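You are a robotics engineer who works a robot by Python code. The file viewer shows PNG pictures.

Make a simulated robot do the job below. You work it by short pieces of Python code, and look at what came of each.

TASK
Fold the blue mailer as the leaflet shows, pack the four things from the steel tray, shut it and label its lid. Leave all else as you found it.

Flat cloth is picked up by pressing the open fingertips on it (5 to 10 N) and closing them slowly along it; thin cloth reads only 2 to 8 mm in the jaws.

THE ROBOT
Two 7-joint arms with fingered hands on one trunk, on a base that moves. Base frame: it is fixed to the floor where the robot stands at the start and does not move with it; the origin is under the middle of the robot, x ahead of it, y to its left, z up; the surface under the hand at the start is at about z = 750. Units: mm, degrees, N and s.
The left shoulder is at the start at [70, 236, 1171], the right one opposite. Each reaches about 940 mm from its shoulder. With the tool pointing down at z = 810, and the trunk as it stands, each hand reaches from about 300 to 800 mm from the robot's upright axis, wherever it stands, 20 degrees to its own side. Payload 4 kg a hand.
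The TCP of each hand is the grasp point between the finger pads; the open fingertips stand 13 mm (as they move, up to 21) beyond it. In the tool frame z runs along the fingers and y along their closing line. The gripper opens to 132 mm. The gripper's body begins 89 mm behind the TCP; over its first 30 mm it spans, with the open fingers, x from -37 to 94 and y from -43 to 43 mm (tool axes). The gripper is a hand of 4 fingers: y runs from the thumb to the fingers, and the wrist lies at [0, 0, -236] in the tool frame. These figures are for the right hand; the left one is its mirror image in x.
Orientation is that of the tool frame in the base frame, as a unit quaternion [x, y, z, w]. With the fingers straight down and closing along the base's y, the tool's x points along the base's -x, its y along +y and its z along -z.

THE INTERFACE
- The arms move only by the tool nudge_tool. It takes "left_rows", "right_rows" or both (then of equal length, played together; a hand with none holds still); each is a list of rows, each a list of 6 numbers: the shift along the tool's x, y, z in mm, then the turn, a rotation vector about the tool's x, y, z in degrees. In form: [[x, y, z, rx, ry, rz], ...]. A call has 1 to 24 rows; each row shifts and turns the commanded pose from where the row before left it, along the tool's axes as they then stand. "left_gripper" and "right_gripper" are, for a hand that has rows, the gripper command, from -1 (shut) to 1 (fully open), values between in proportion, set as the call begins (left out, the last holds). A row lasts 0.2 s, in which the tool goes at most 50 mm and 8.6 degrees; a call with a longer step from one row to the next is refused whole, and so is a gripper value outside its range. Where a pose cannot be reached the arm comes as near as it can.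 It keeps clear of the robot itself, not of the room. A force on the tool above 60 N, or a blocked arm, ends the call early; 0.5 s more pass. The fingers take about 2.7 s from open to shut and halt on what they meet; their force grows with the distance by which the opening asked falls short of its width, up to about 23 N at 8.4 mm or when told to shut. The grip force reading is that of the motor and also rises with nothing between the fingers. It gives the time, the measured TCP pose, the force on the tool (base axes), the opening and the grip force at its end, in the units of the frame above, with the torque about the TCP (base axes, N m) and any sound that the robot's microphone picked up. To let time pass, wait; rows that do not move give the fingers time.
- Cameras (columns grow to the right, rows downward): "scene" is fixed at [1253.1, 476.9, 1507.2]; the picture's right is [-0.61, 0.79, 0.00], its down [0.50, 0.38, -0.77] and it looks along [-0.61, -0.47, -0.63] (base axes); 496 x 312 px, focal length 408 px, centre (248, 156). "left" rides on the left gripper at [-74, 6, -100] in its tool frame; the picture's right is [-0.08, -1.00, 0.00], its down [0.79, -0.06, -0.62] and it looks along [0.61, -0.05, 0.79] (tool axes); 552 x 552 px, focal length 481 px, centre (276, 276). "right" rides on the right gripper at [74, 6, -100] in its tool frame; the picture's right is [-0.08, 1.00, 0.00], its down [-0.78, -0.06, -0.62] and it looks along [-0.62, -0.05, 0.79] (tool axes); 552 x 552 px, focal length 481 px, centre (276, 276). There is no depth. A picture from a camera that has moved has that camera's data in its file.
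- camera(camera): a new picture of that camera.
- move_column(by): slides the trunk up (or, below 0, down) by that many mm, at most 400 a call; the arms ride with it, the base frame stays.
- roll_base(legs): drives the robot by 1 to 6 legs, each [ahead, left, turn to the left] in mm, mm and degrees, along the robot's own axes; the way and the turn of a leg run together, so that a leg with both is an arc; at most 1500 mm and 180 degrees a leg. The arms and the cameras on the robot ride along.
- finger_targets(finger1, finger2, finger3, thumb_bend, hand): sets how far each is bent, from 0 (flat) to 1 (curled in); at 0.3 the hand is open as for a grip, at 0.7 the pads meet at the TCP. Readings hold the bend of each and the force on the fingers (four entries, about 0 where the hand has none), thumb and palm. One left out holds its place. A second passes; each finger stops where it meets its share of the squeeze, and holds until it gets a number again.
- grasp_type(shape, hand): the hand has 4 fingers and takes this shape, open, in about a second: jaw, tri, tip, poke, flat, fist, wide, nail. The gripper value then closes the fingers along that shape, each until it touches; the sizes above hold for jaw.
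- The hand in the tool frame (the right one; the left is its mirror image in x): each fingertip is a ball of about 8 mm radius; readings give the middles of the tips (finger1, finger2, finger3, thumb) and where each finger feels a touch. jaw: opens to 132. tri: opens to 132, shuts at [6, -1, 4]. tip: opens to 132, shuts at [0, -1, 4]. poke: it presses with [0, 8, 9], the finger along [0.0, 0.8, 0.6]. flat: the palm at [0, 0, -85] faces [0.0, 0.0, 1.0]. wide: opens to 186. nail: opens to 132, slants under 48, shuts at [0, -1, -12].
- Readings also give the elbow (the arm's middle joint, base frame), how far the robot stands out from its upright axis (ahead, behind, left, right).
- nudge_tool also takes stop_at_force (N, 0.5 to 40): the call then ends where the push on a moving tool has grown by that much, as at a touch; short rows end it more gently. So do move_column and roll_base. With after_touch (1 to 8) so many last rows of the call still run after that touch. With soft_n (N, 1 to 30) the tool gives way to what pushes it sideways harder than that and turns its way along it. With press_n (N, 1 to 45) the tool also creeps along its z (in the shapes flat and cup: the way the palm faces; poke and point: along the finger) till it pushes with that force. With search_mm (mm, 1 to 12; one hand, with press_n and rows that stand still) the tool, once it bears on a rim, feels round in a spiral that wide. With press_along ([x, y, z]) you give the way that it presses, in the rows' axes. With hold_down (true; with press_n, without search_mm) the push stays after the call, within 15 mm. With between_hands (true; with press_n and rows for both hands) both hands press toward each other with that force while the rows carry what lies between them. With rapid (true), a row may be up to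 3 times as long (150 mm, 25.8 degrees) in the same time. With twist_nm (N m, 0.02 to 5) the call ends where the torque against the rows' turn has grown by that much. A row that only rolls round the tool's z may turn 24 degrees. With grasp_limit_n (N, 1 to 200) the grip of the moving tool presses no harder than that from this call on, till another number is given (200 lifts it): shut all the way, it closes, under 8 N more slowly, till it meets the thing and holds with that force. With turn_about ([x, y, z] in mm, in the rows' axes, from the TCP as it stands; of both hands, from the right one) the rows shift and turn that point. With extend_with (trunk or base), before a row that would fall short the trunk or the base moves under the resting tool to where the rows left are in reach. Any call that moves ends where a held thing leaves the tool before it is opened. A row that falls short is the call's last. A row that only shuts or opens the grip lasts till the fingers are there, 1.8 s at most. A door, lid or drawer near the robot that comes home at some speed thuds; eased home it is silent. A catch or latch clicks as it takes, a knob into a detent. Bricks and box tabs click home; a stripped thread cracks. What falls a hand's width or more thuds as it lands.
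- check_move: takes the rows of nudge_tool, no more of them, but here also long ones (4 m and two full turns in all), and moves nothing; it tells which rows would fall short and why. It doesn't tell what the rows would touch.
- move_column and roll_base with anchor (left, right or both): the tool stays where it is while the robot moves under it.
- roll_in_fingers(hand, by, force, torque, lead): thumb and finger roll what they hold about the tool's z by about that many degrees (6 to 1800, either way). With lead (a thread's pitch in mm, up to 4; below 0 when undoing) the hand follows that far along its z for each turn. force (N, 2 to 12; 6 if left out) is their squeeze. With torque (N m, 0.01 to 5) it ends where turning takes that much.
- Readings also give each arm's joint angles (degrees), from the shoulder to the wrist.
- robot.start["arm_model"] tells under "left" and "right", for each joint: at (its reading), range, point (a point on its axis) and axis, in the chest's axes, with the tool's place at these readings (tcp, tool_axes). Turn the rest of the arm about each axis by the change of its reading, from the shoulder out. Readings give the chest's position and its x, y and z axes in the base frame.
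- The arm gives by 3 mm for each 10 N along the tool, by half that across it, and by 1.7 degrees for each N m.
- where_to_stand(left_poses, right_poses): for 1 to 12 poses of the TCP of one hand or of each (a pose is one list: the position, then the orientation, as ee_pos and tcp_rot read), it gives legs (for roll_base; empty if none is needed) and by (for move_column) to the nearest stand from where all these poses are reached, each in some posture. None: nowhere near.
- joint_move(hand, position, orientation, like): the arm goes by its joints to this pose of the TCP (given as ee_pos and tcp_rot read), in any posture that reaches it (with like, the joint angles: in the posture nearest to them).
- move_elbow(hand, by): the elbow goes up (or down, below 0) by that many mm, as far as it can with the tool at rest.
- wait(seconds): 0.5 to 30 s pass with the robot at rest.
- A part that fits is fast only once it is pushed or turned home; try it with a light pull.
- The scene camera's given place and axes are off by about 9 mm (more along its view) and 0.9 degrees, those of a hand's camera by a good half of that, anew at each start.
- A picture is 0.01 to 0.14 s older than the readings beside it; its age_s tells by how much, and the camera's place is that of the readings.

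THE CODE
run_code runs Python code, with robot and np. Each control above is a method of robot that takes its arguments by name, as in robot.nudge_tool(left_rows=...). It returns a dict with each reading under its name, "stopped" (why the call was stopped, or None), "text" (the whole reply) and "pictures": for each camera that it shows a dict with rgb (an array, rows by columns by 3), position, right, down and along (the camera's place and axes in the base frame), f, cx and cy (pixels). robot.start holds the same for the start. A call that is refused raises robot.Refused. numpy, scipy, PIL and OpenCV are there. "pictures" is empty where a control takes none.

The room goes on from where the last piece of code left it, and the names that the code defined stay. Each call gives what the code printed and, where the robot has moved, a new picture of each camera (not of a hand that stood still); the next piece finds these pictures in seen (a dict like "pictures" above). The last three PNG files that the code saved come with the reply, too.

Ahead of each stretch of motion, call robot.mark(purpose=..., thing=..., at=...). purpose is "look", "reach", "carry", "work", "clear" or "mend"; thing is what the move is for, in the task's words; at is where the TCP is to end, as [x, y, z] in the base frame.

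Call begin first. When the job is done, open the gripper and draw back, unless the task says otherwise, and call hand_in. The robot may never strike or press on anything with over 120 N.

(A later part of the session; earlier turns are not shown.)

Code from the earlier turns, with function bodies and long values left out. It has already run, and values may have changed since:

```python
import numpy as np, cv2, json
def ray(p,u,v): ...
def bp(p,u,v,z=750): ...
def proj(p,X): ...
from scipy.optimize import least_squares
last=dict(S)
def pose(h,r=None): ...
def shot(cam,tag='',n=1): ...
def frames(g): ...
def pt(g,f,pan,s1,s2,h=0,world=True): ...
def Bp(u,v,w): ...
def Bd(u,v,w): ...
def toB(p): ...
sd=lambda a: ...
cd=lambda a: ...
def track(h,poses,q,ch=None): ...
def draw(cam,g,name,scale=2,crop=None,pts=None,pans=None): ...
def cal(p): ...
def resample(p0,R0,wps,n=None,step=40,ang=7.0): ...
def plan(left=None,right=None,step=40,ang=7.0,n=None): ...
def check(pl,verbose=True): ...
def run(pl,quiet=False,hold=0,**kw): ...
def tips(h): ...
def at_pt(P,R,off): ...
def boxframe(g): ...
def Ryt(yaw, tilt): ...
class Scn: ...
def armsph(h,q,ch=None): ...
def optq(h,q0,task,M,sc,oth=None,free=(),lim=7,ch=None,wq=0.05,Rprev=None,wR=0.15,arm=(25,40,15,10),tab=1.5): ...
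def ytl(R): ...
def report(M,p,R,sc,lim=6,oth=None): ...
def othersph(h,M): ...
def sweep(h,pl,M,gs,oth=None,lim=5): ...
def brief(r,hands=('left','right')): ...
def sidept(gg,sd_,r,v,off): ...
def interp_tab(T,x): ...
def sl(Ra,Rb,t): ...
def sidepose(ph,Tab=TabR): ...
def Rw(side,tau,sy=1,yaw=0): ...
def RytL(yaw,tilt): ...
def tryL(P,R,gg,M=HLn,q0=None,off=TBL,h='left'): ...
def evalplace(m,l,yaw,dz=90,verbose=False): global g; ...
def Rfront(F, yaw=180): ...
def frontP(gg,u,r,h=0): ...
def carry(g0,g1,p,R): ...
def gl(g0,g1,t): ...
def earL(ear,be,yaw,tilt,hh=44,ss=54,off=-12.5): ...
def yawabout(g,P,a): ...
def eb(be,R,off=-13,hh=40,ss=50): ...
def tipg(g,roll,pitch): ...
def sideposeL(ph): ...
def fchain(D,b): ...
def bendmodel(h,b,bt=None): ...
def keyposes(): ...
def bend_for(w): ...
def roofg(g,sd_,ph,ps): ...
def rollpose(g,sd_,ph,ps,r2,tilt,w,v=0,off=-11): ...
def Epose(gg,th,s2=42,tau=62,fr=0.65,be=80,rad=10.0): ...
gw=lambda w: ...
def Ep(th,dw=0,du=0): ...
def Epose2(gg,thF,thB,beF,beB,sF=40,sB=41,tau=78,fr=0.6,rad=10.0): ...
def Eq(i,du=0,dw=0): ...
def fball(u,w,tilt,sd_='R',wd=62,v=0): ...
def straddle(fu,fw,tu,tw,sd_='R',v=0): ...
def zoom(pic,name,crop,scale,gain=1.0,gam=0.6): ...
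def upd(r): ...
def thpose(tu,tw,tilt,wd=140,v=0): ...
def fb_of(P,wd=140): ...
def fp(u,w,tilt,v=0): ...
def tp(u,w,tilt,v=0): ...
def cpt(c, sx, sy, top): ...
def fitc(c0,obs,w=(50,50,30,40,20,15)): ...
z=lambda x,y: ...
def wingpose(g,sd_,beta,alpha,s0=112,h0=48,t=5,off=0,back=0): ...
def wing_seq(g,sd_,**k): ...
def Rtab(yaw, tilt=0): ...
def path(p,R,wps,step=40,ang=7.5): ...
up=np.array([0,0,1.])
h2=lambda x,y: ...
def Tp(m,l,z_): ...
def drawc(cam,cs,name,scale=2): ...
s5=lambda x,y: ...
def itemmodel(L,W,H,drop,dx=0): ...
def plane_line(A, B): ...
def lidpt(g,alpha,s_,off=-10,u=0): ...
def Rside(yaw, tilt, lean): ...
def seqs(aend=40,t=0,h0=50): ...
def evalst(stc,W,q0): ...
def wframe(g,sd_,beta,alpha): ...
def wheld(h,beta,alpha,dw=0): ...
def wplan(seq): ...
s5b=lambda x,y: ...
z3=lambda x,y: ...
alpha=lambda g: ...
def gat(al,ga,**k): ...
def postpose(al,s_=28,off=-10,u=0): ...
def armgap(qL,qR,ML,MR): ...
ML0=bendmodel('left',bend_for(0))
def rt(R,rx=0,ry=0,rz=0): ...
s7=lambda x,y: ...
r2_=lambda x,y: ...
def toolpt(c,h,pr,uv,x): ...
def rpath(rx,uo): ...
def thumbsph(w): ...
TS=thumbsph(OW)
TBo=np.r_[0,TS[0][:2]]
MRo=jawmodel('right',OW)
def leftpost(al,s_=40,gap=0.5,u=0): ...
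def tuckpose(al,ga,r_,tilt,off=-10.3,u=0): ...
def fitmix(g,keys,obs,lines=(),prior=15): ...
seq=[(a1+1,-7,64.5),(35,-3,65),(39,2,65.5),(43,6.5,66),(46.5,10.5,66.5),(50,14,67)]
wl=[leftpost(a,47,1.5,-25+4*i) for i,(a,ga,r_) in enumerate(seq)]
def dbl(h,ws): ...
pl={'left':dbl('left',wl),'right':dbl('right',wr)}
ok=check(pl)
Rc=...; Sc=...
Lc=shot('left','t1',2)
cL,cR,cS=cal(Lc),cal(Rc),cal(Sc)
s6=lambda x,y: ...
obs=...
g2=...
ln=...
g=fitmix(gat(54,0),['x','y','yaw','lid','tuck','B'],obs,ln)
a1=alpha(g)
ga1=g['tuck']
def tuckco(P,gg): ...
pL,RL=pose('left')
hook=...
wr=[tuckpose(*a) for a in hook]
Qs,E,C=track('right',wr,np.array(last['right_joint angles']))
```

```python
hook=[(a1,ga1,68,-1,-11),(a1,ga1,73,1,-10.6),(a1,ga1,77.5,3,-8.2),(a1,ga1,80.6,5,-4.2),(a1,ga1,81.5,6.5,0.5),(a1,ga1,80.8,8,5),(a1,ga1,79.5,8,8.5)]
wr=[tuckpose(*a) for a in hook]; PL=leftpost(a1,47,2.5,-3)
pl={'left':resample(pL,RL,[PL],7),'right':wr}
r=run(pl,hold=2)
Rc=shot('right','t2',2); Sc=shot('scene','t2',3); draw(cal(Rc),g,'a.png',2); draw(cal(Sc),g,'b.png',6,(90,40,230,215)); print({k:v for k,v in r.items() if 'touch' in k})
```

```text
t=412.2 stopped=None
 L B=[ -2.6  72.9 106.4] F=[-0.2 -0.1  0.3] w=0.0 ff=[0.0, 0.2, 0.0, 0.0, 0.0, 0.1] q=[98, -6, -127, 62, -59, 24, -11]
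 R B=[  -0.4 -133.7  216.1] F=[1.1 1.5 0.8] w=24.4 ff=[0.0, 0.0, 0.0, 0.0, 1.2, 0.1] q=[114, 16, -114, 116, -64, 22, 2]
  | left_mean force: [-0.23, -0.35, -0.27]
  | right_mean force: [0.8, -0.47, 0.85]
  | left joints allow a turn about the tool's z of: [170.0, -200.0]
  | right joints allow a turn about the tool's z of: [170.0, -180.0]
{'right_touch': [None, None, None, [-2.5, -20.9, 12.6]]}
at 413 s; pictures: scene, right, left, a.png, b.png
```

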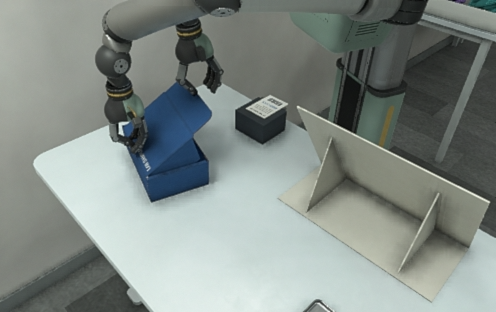

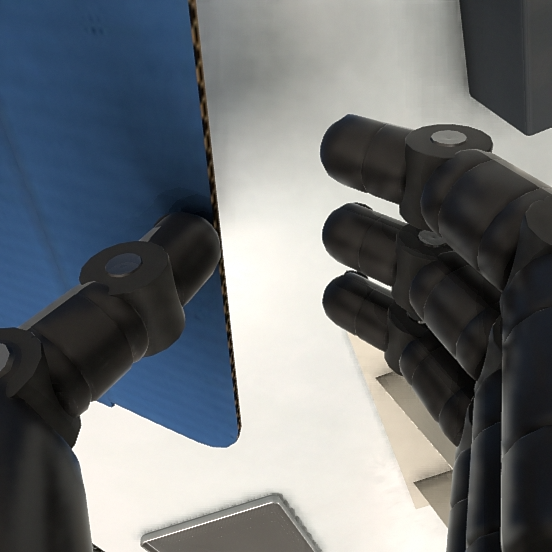

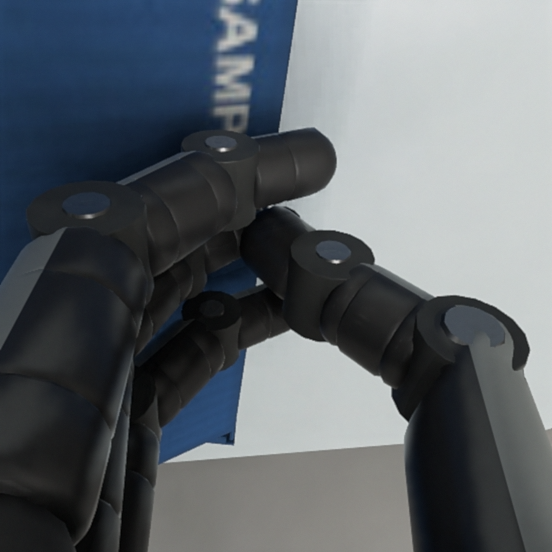

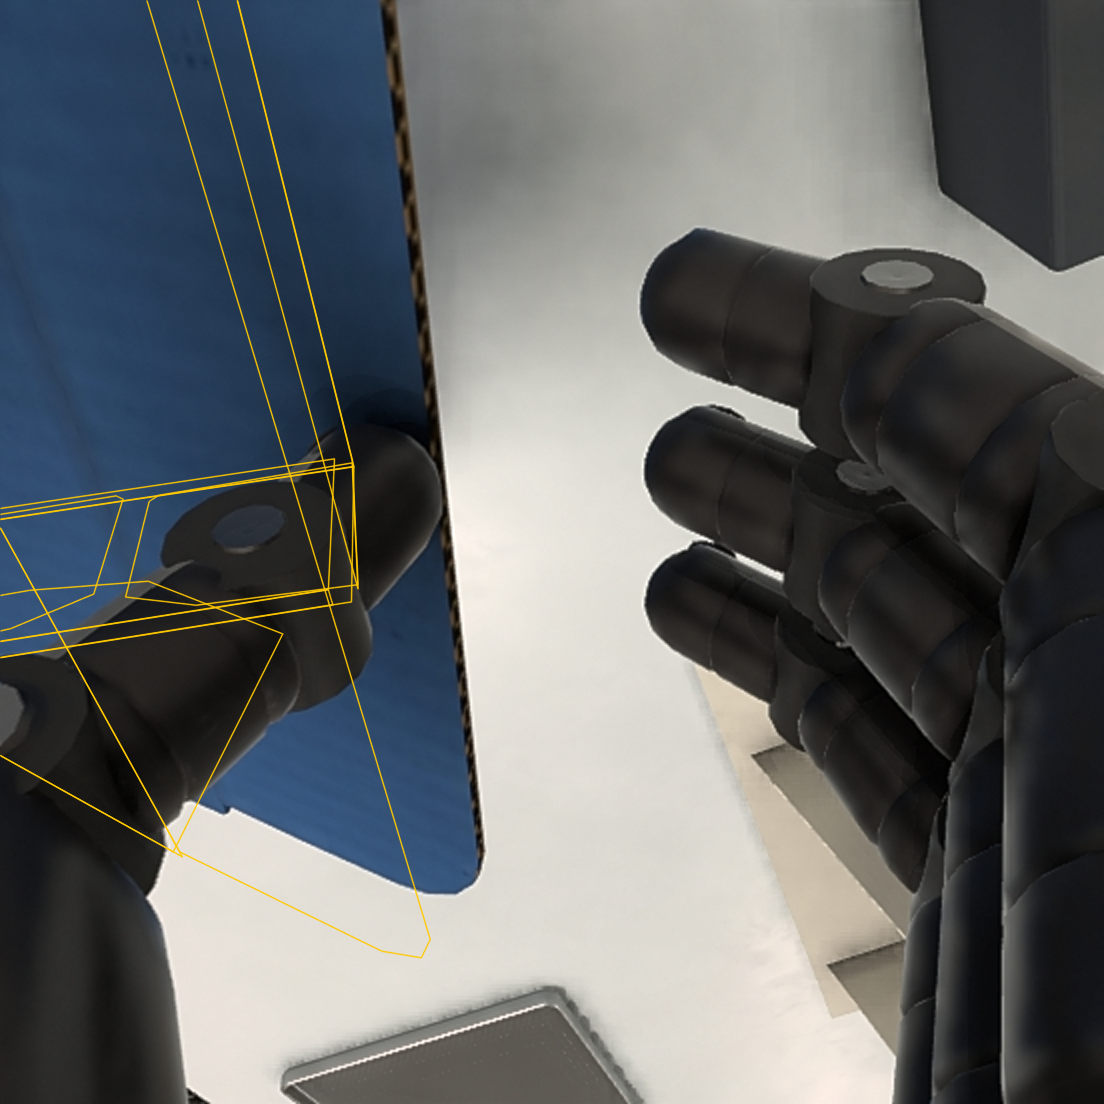

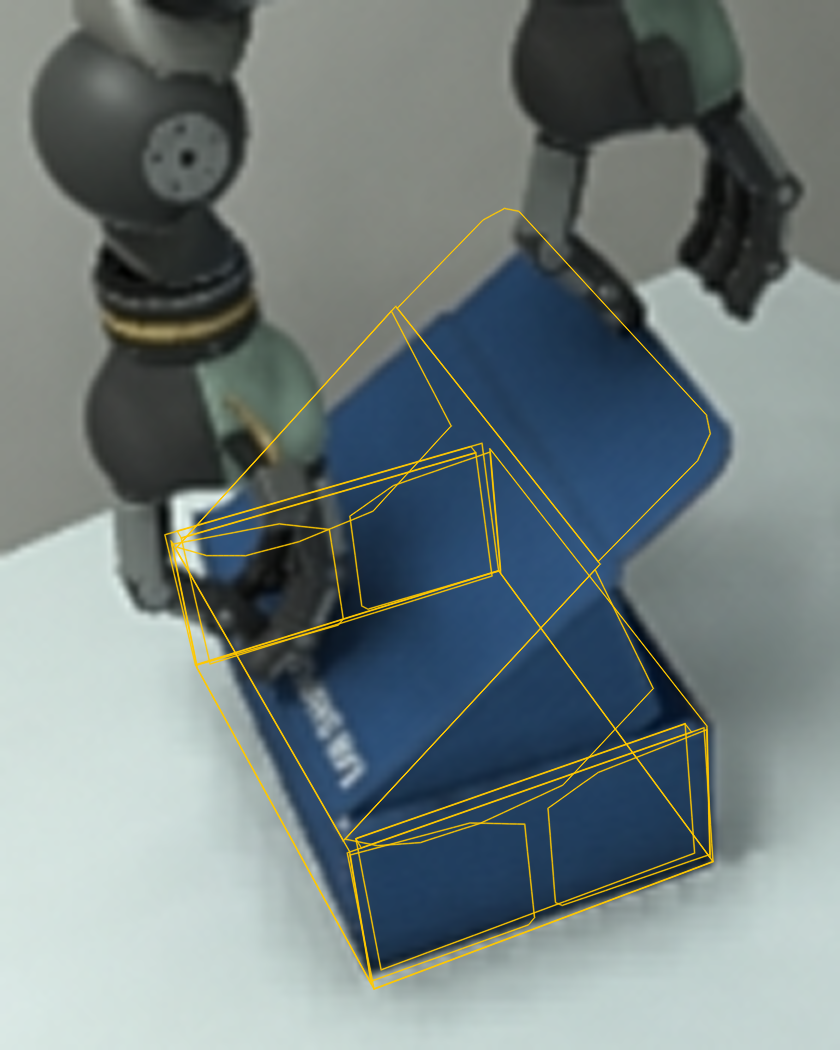

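```python
Lc=shot('left','t2',2); cL,cR,cS=cal(Lc),cal(Rc),cal(Sc)
zoom(Sc,'a.png',(110,70,220,210),8,1.3,0.7)
obs=[(cR,'lid','-al','Ll',h2(226,812)),(cL,'R','b','Hs',(234,444)),
(cS,'L','b',0,s6(372,977)),(cS,'L','-b',0,s6(709,858)),(cS,'L','-b','Hs',s6(707,720)),(cS,'lid','-al',0,s6(346,822)),(cS,'lid','-al','Ll',s6(617,582)),(cS,'lid','al','Ll',s6(445,316)),(cS,'wL','w2','Lw',s6(660,716)),(cS,'R','b','Hs',s6(192,515))]
ln=[(cR,'tuck','Lt',h2(389,0)),(cR,'tuck','Lt',h2(478,840)),(cL,'lid','0',(295,0)),(cR,'lid','Ll',h2(5,220)),(cR,'lid','Ll',h2(95,470))]
g2=fitmix(dict(gat(54,2),B=90,pitch=2,z=754),['x','y','z','yaw','pitch','roll','lid','tuck'],obs,ln)
O,Rb=boxframe(g2); print('corner z',[(O+Rb@[a,b,0])[2].round(1) for a,b in((-126,-79),(126,-79),(126,79),(-126,79))])
draw(cS,g2,'b.png',6,(90,40,230,215)); draw(cL,g2,'c.png',2); print('thumb',tuckco(tips('right')[3],g2))
```

```text
{'x': (683.6, 1.3), 'y': (-215.1, 1.2), 'z': (752.1, 1.4), 'yaw': (-26.3, 0.2), 'pitch': (-0.8, 0.8), 'roll': (0.4, 0.5), 'lid': (57.6, 0.9), 'tuck': (-0.2, 1.2)} rms 0.89 alpha 57.6
corner z [np.float64(754.2), np.float64(752.3), np.float64(750.1), np.float64(752.0)]
thumb [  1.9  69.9 -11.2]
at 415 s; pictures: a.png, b.png, c.png
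```

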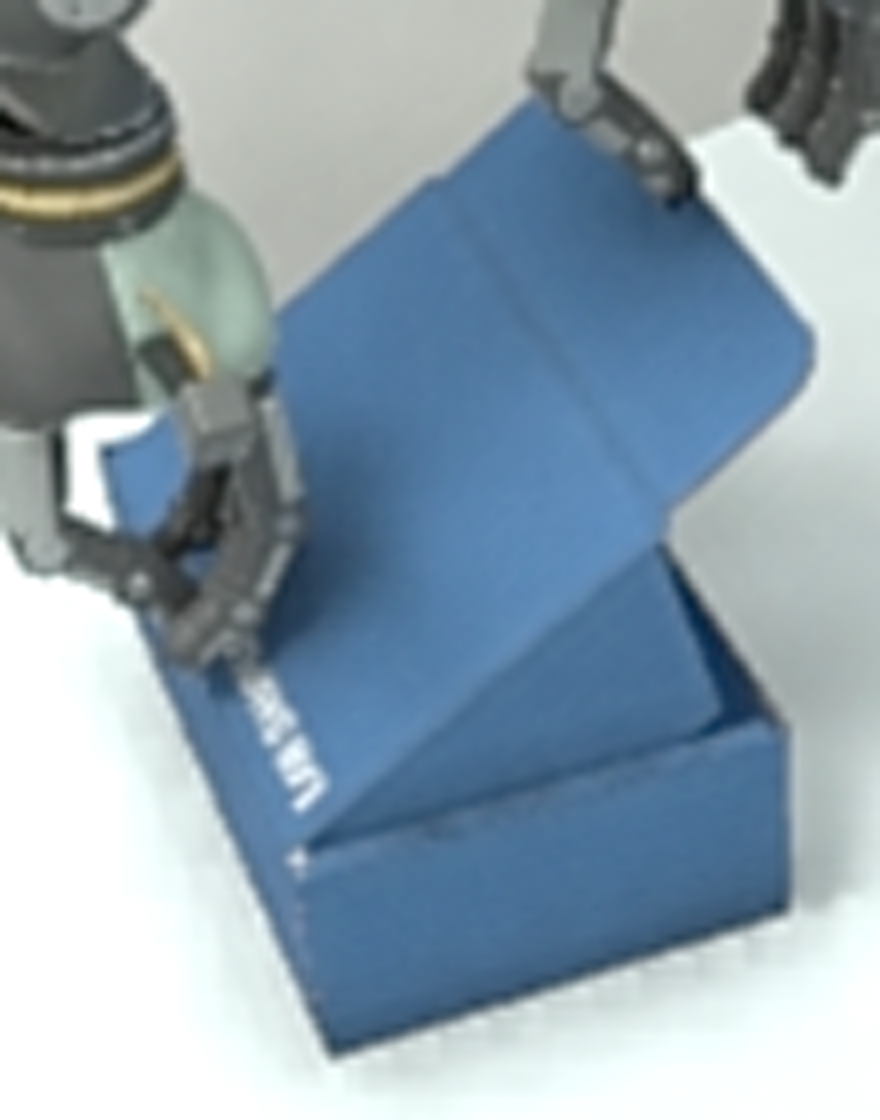

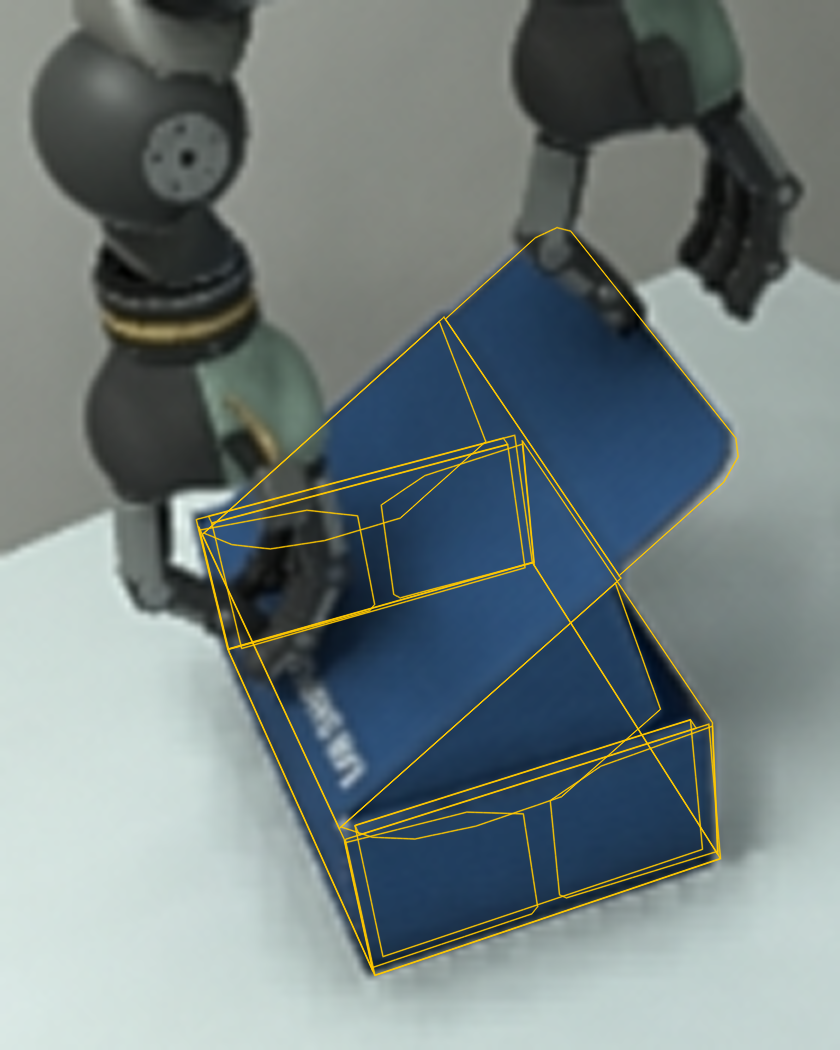

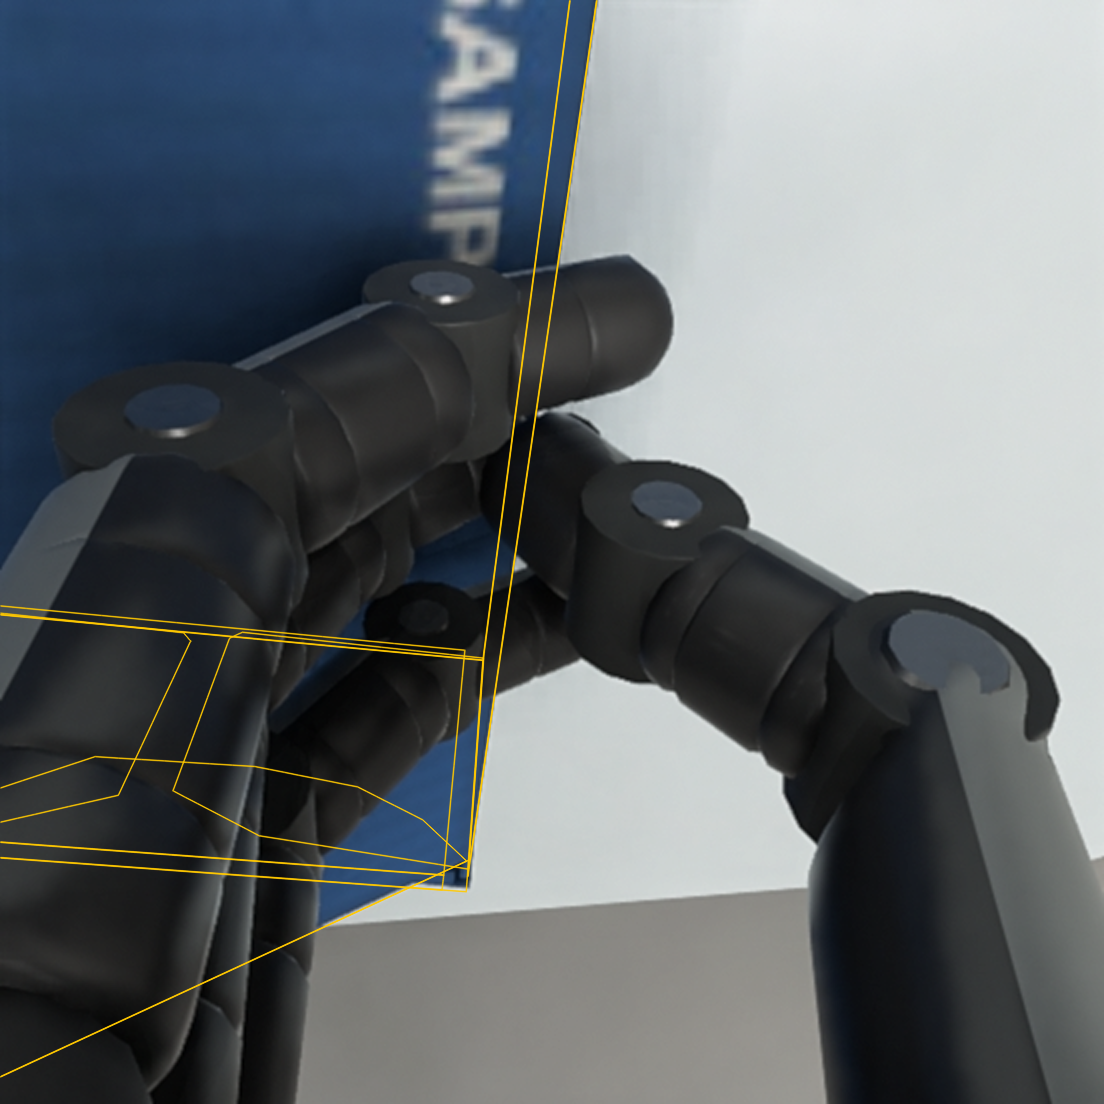

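```python
g=fitmix(dict(g2,z=751.7,pitch=0,roll=0),['x','y','yaw','lid','tuck','B'],obs,ln); a1=alpha(g); ga1=g['tuck']
hv=toB(pt(g,frames(g),'lid',0,0)); print('hinge',hv.round(1),'left cam hinge',[toB(bp(cL,*uv,828.5)).round(1).tolist() for uv in [(297,0),(281,125),(243,340)]])
pL,RL=pose('left'); mb=RL.T@(tips('left')[1]-pL); print(mb.round(1),'ball now',toB(tips('left')[1]).round(1),'thumb',tuckco(tips('right')[3],g))
bv=hv[1]-2.0; bw=hv[2]+(11+(hv[1]-bv)*cd(a1))/sd(a1); print(bv,bw)
PL=at_pt(Bp(0,bv,bw+2.5),Ryt(180,0),mb); pl=plan(left=[(PL[0]+up*6+Bd(0,1,0),PL[1]),PL],step=7); check(pl); print(toB(PL[0]).round(1))
robot.mark(purpose='work',thing='hinge edge of the mailer',at=PL[0].round().tolist())
r=run(pl,stop_at_force=3); print(toB(tips('left')[1]).round(1))
r=upd(robot.nudge_tool(left_rows=[[0.]*6]*6,press_n=11,hold_down=True)); brief(r); print(toB(tips('left')[1]).round(1),{k:v for k,v in r.items() if 'touch' in k})
Lc=shot('left','t3',2); Rc=shot('right','t3',2); Sc=shot('scene','t3',3); draw(cal(Lc),g,'a.png',2); draw(cal(Sc),g,'b.png',6,(90,40,230,215)); draw(cal(Rc),g,'c.png',2)
```

```text
{'x': (684.9, 0.9), 'y': (-216.7, 1.0), 'yaw': (-26.3, 0.2), 'lid': (55.6, 0.9), 'tuck': (-0.7, 1.0), 'B': (91.0, 0.8)} rms 0.94 alpha 56.6
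hinge [-0.  78.1 76.2] left cam hinge [[-65.4, 78.2, 76.8], [-34.5, 78.9, 76.8], [52.3, 76.5, 76.8]]
[-0.8 11.7  8. ] ball now [-10.8  69.2  98.5] thumb [ 2.6 69.1 -9.9]
76.05390356545985 90.73675559283502
n 3 | every row is in reach
   left err 0.0 q [  95.   -9. -126.   56.  -61.   24.  -17.] clear wall/stand/disp/table [384. 180. 323. 153.]
[  0.8  87.8 101.2]
t=418.3 stopped=None
 L B=[ 1.6 87.6 99.4] F=[ 0.1 -0.  -0.5] w=0.0 ff=[0.0, 0.0, 0.1, 0.0, 0.0, 0.1] q=[96, -9, -128, 57, -60, 25, -16]
  | left joints allow a turn about the tool's z of: [170.0, -210.0]
[ 0.6 75.9 91.4]
t=420.1 stopped=None
 L B=[ 1.2 90.2 93.9] F=[1.6 2.8 9.6] w=0.0 ff=[0.0, 0.1, 0.1, 0.0, 0.0, 0.0] q=[95, -9, -128, 56, -59, 25, -17]
 R B=[   4.2 -124.5  215.6] F=[ 0.7  0.4 -0.7] w=26.4 ff=[0.0, 0.0, 0.1, 0.1, 0.5, 0.0] q=[114, 16, -114, 116, -64, 22, 2]
  | left_mean force: [1.15, -1.0, 7.85]
  | right_mean force: [0.39, -0.01, 0.88]
  | left joints allow a turn about the tool's z of: [170.0, -210.0]
[ 1.3 80.5 87.1] {'right_touch': [None, None, None, [-0.1, -18.6, 11.4]]}
at 421 s; pictures: scene, left, a.png, b.png, c.png
```

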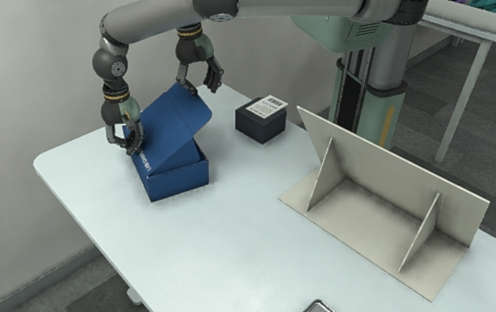

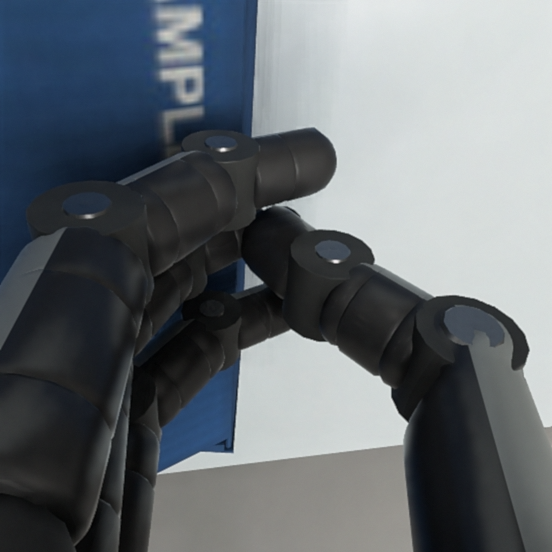

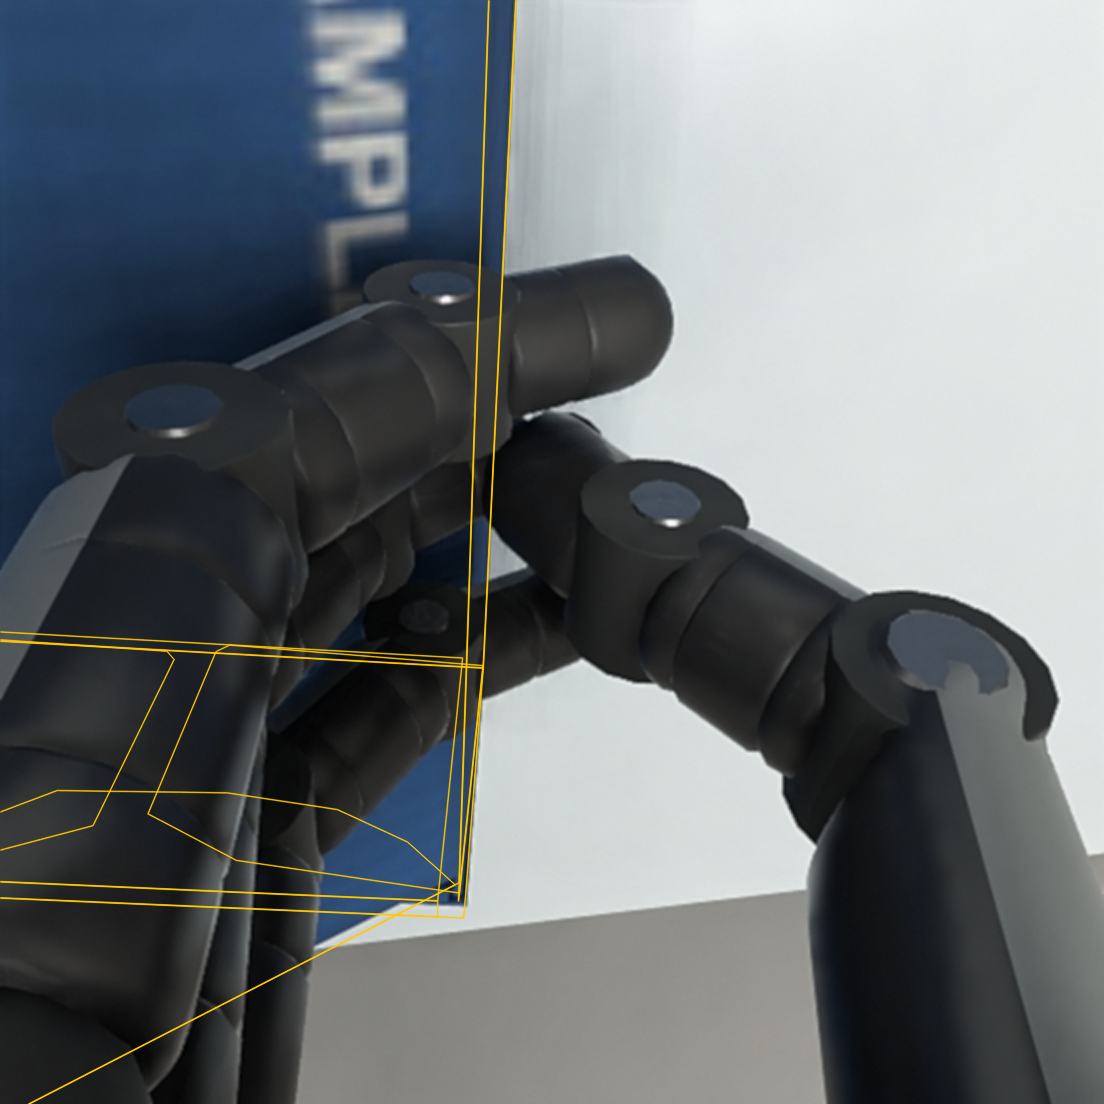

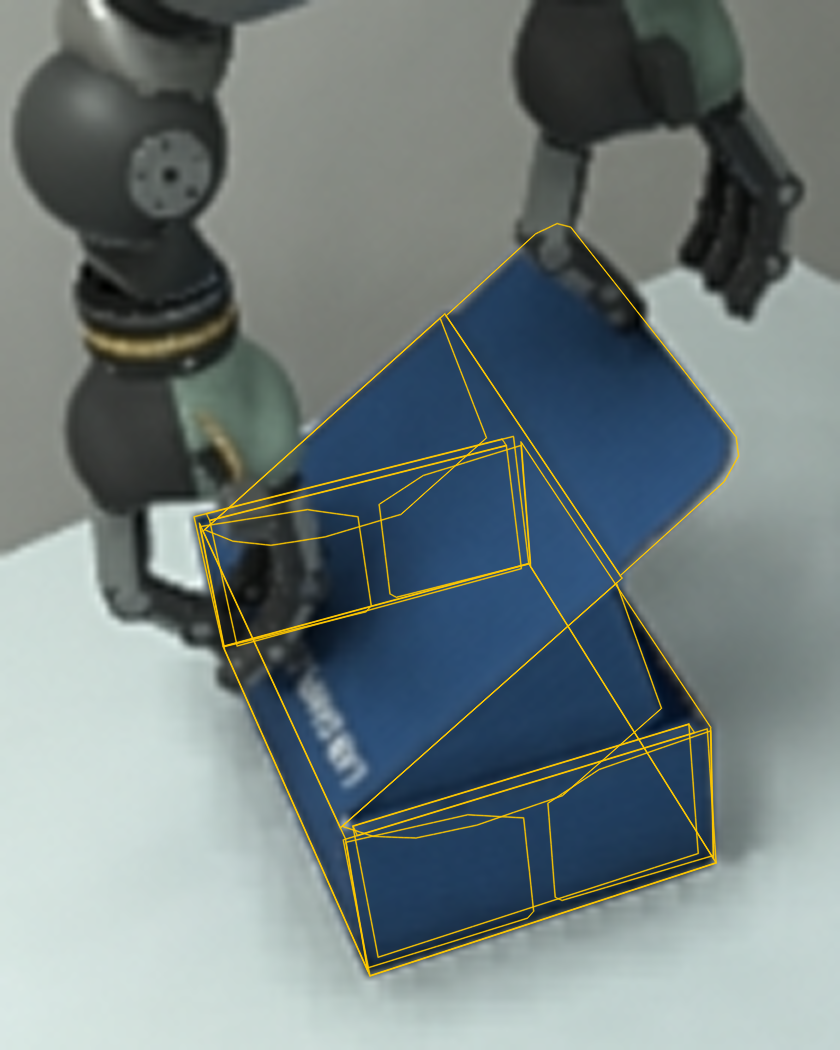

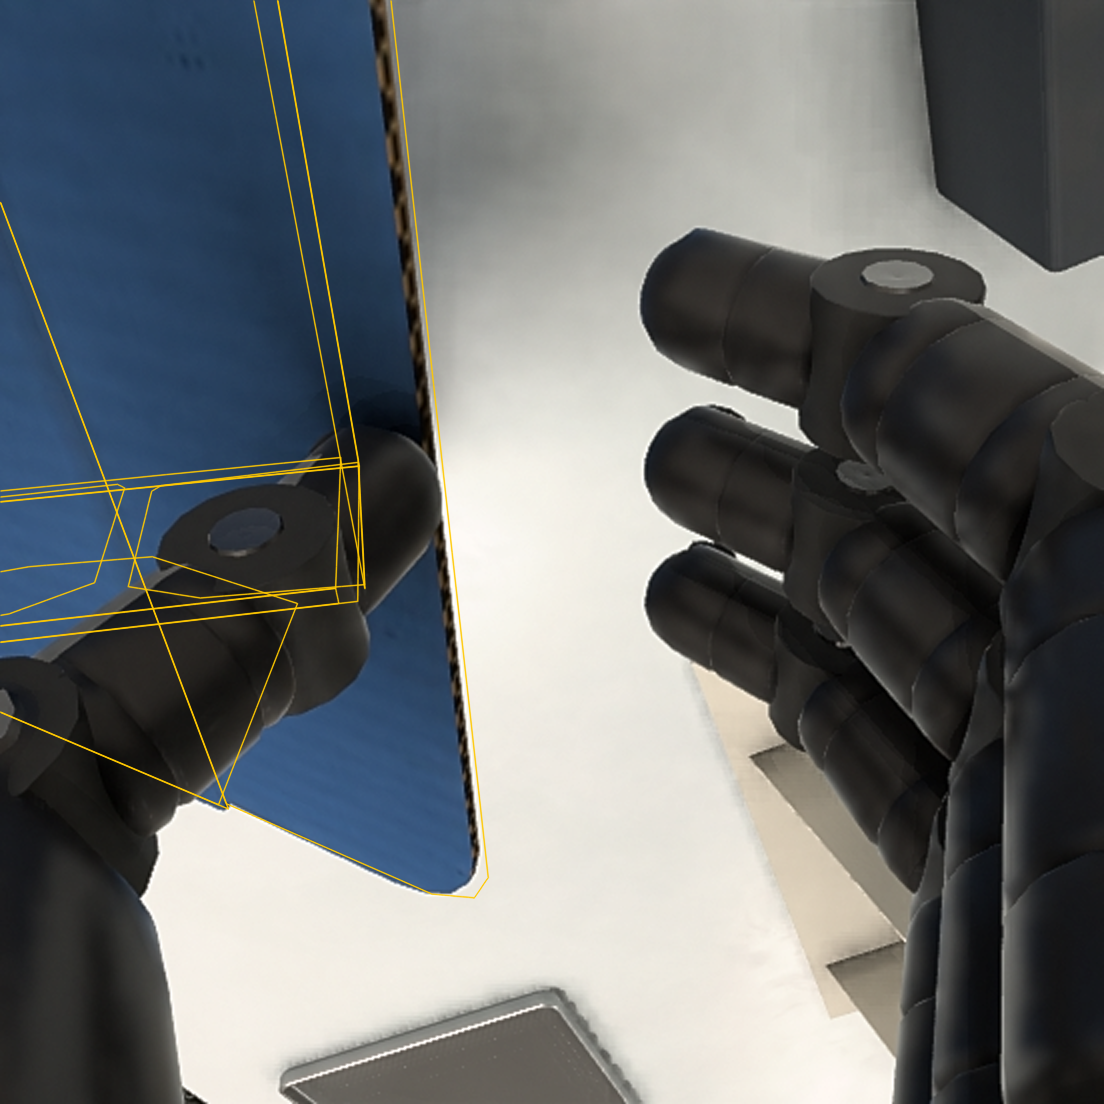

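```python
def al_ful(ga,clr=0.0):
    # lid angle at which the flap's inner face is clr off the front wall's outer top edge
    E=pt(g,frames(g),'F',0,g['H'],-1)
    for a in np.arange(90,45,-0.1):
        t=tuckco(E,gat(a,ga))
        if t[2]>=1+clr or t[1]>73: return a
print([(ga,round(al_ful(ga),1)) for ga in(10,20,35,50,63,70,77)], 'F',g['F'])
seq=[(62,0,68,6),(70,2,66,3),(78,5,65,0),(86,8,64,-3)]+[(al_ful(ga),ga,r_,t) for ga,r_,t in[(20,63,-6),(35,63,-11),(50,62,-16),(63,62,-20),(74,62,-24)]]
wr=[tuckpose(*a,off=-10.8,u=1) for a in seq]
for a,P in zip(seq,wr): print(np.round(a),toB(P[0]+P[1]@TBo).round(),report(MRo,*P,Scn(gat(a[0],a[1])),4))
pl=plan(right=wr[:6],step=11); check(pl); check(plan(right=wr,step=14))
robot.mark(purpose='work',thing='tuck flap of the lid',at=wr[-1][0].round().tolist())
r=run(pl,hold=2); brief(r,['left'])
Rc=shot('right','t4',2); Sc=shot('scene','t4',3); gg=gat(*seq[5][:2]); draw(cal(Sc),gg,'b.png',6,(90,50,240,215)); draw(cal(Rc),gg,'c.png',2)
```

```text
[(10, np.float64(89.2)), (20, np.float64(88.7)), (35, np.float64(87.9)), (50, np.float64(86.7)), (63, np.float64(85.0)), (70, np.float64(83.4)), (77, np.float64(81.1))] F 88
[62  0 68  6] [   1. -113.  190.] {'th/tuck': 0}
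[70  2 66  3] [   1. -127.  160.] {'th/tuck': 0}
[78  5 65  0] [   1. -136.  127.] {'th/tuck': 0}
[86  8 64 -3] [   1. -141.   93.] {'th/tuck': 0}
[89. 20. 63. -6.] [   1. -139.   70.] {'th/tuck': 0}
[ 88.  35.  63. -11.] [   1. -135.   57.] {'th/tuck': -1}
[ 87.  50.  62. -16.] [   1. -127.   47.] {'th/tuck': -1}
[ 85.  63.  62. -20.] [   1. -118.   43.] {'th/tuck': -1}
[ 82.  74.  62. -24.] [   1. -110.   45.] {'th/tuck': -1}
n 16 | every row is in reach
   right err 0.0 q [  96.    7. -126.  123.  -60.  -24.   18.] clear wall/stand/disp/table [189. 200.  70. 107.]
n 15 | every row is in reach
   right err 0.0 q [  91.    3. -129.  121.  -65.  -41.   24.] clear wall/stand/disp/table [189. 193.  64.  83.]
t=427.1 stopped=None
 R B=[   1.  -160.3   59.1] F=[ 0.1 -1.5  5.6] w=24.9 ff=[0.1, 0.1, 0.0, 0.1, 5.2, 0.1] q=[97, 6, -127, 124, -59, -24, 19]
  | left_mean force: [1.04, -0.62, 10.96]
  | right_mean force: [-0.34, 0.35, 5.51]
  | right joints allow a turn about the tool's z of: [160.0, -200.0]
t=427.1 stopped=None
 L B=[ 2.9 89.7 93.9] F=[ 0.2  1.9 11. ] w=0.0 ff=[0.1, 0.0, 0.0, 0.0, 0.1, 0.0] q=[95, -9, -128, 55, -59, 25, -17]
  | left_mean force: [1.04, -0.62, 10.96]
  | right_mean force: [-0.34, 0.35, 5.51]
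  | right joints allow a turn about the tool's z of: [160.0, -200.0]
at 428 s; pictures: scene, right, b.png, c.png
```

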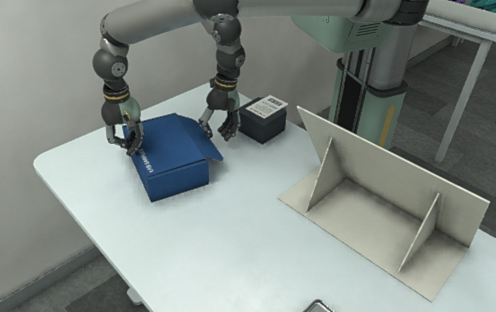

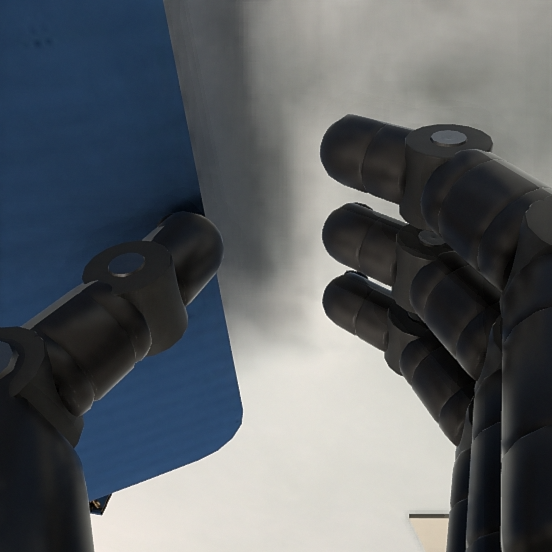

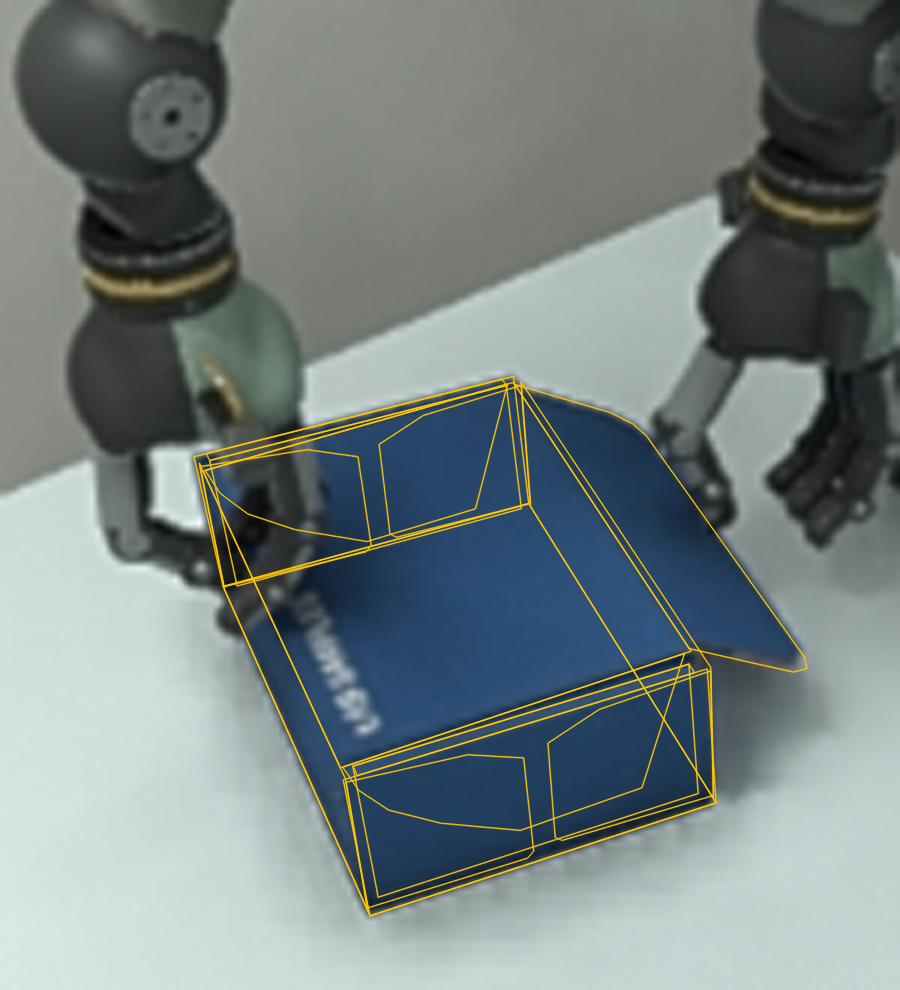

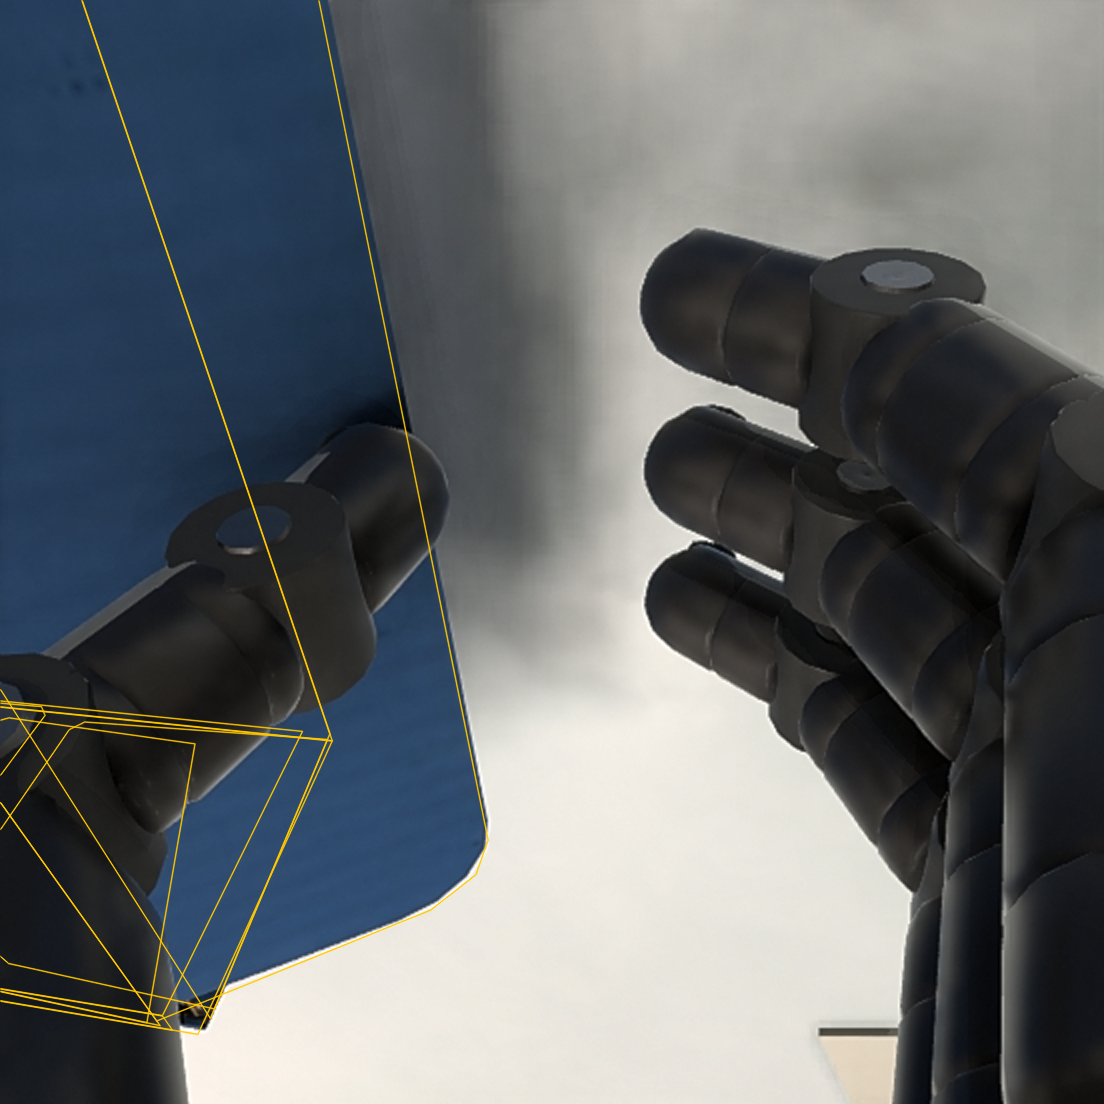

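```python
pl=plan(right=wr[6:],step=8,ang=4)
r=run(pl,hold=2); brief(r,['left'])
Rc=shot('right','t5',2); Sc=shot('scene','t5',3); gg=gat(*seq[-1][:2]); draw(cal(Sc),gg,'b.png',6,(90,50,240,215)); draw(cal(Rc),gg,'c.png',2); print({k:v for k,v in r.items() if 'touch' in k})
```

```text
t=431.5 stopped=None
 R B=[   1.9 -136.3   37.9] F=[-0.6 -6.1  0.9] w=23.9 ff=[0.0, 0.1, 0.0, 0.1, 5.4, 0.1] q=[92, 1, -131, 122, -63, -40, 26]
  | left_mean force: [1.61, -1.82, 11.44]
  | right_mean force: [-4.75, 2.87, 0.4]
  | right joints allow a turn about the tool's z of: [150.0, -200.0]
t=431.5 stopped=None
 L B=[ 2.8 89.5 93.7] F=[ 0.6  2.8 12.2] w=0.0 ff=[0.0, 0.1, 0.0, 0.0, 0.1, 0.0] q=[95, -9, -128, 55, -59, 25, -17]
  | left_mean force: [1.61, -1.82, 11.44]
  | right_mean force: [-4.75, 2.87, 0.4]
  | right joints allow a turn about the tool's z of: [150.0, -200.0]
{'right_touch': [None, None, None, [-0.1, -24.2, 15.3]]}
at 432 s; pictures: scene, right, b.png, c.png
```

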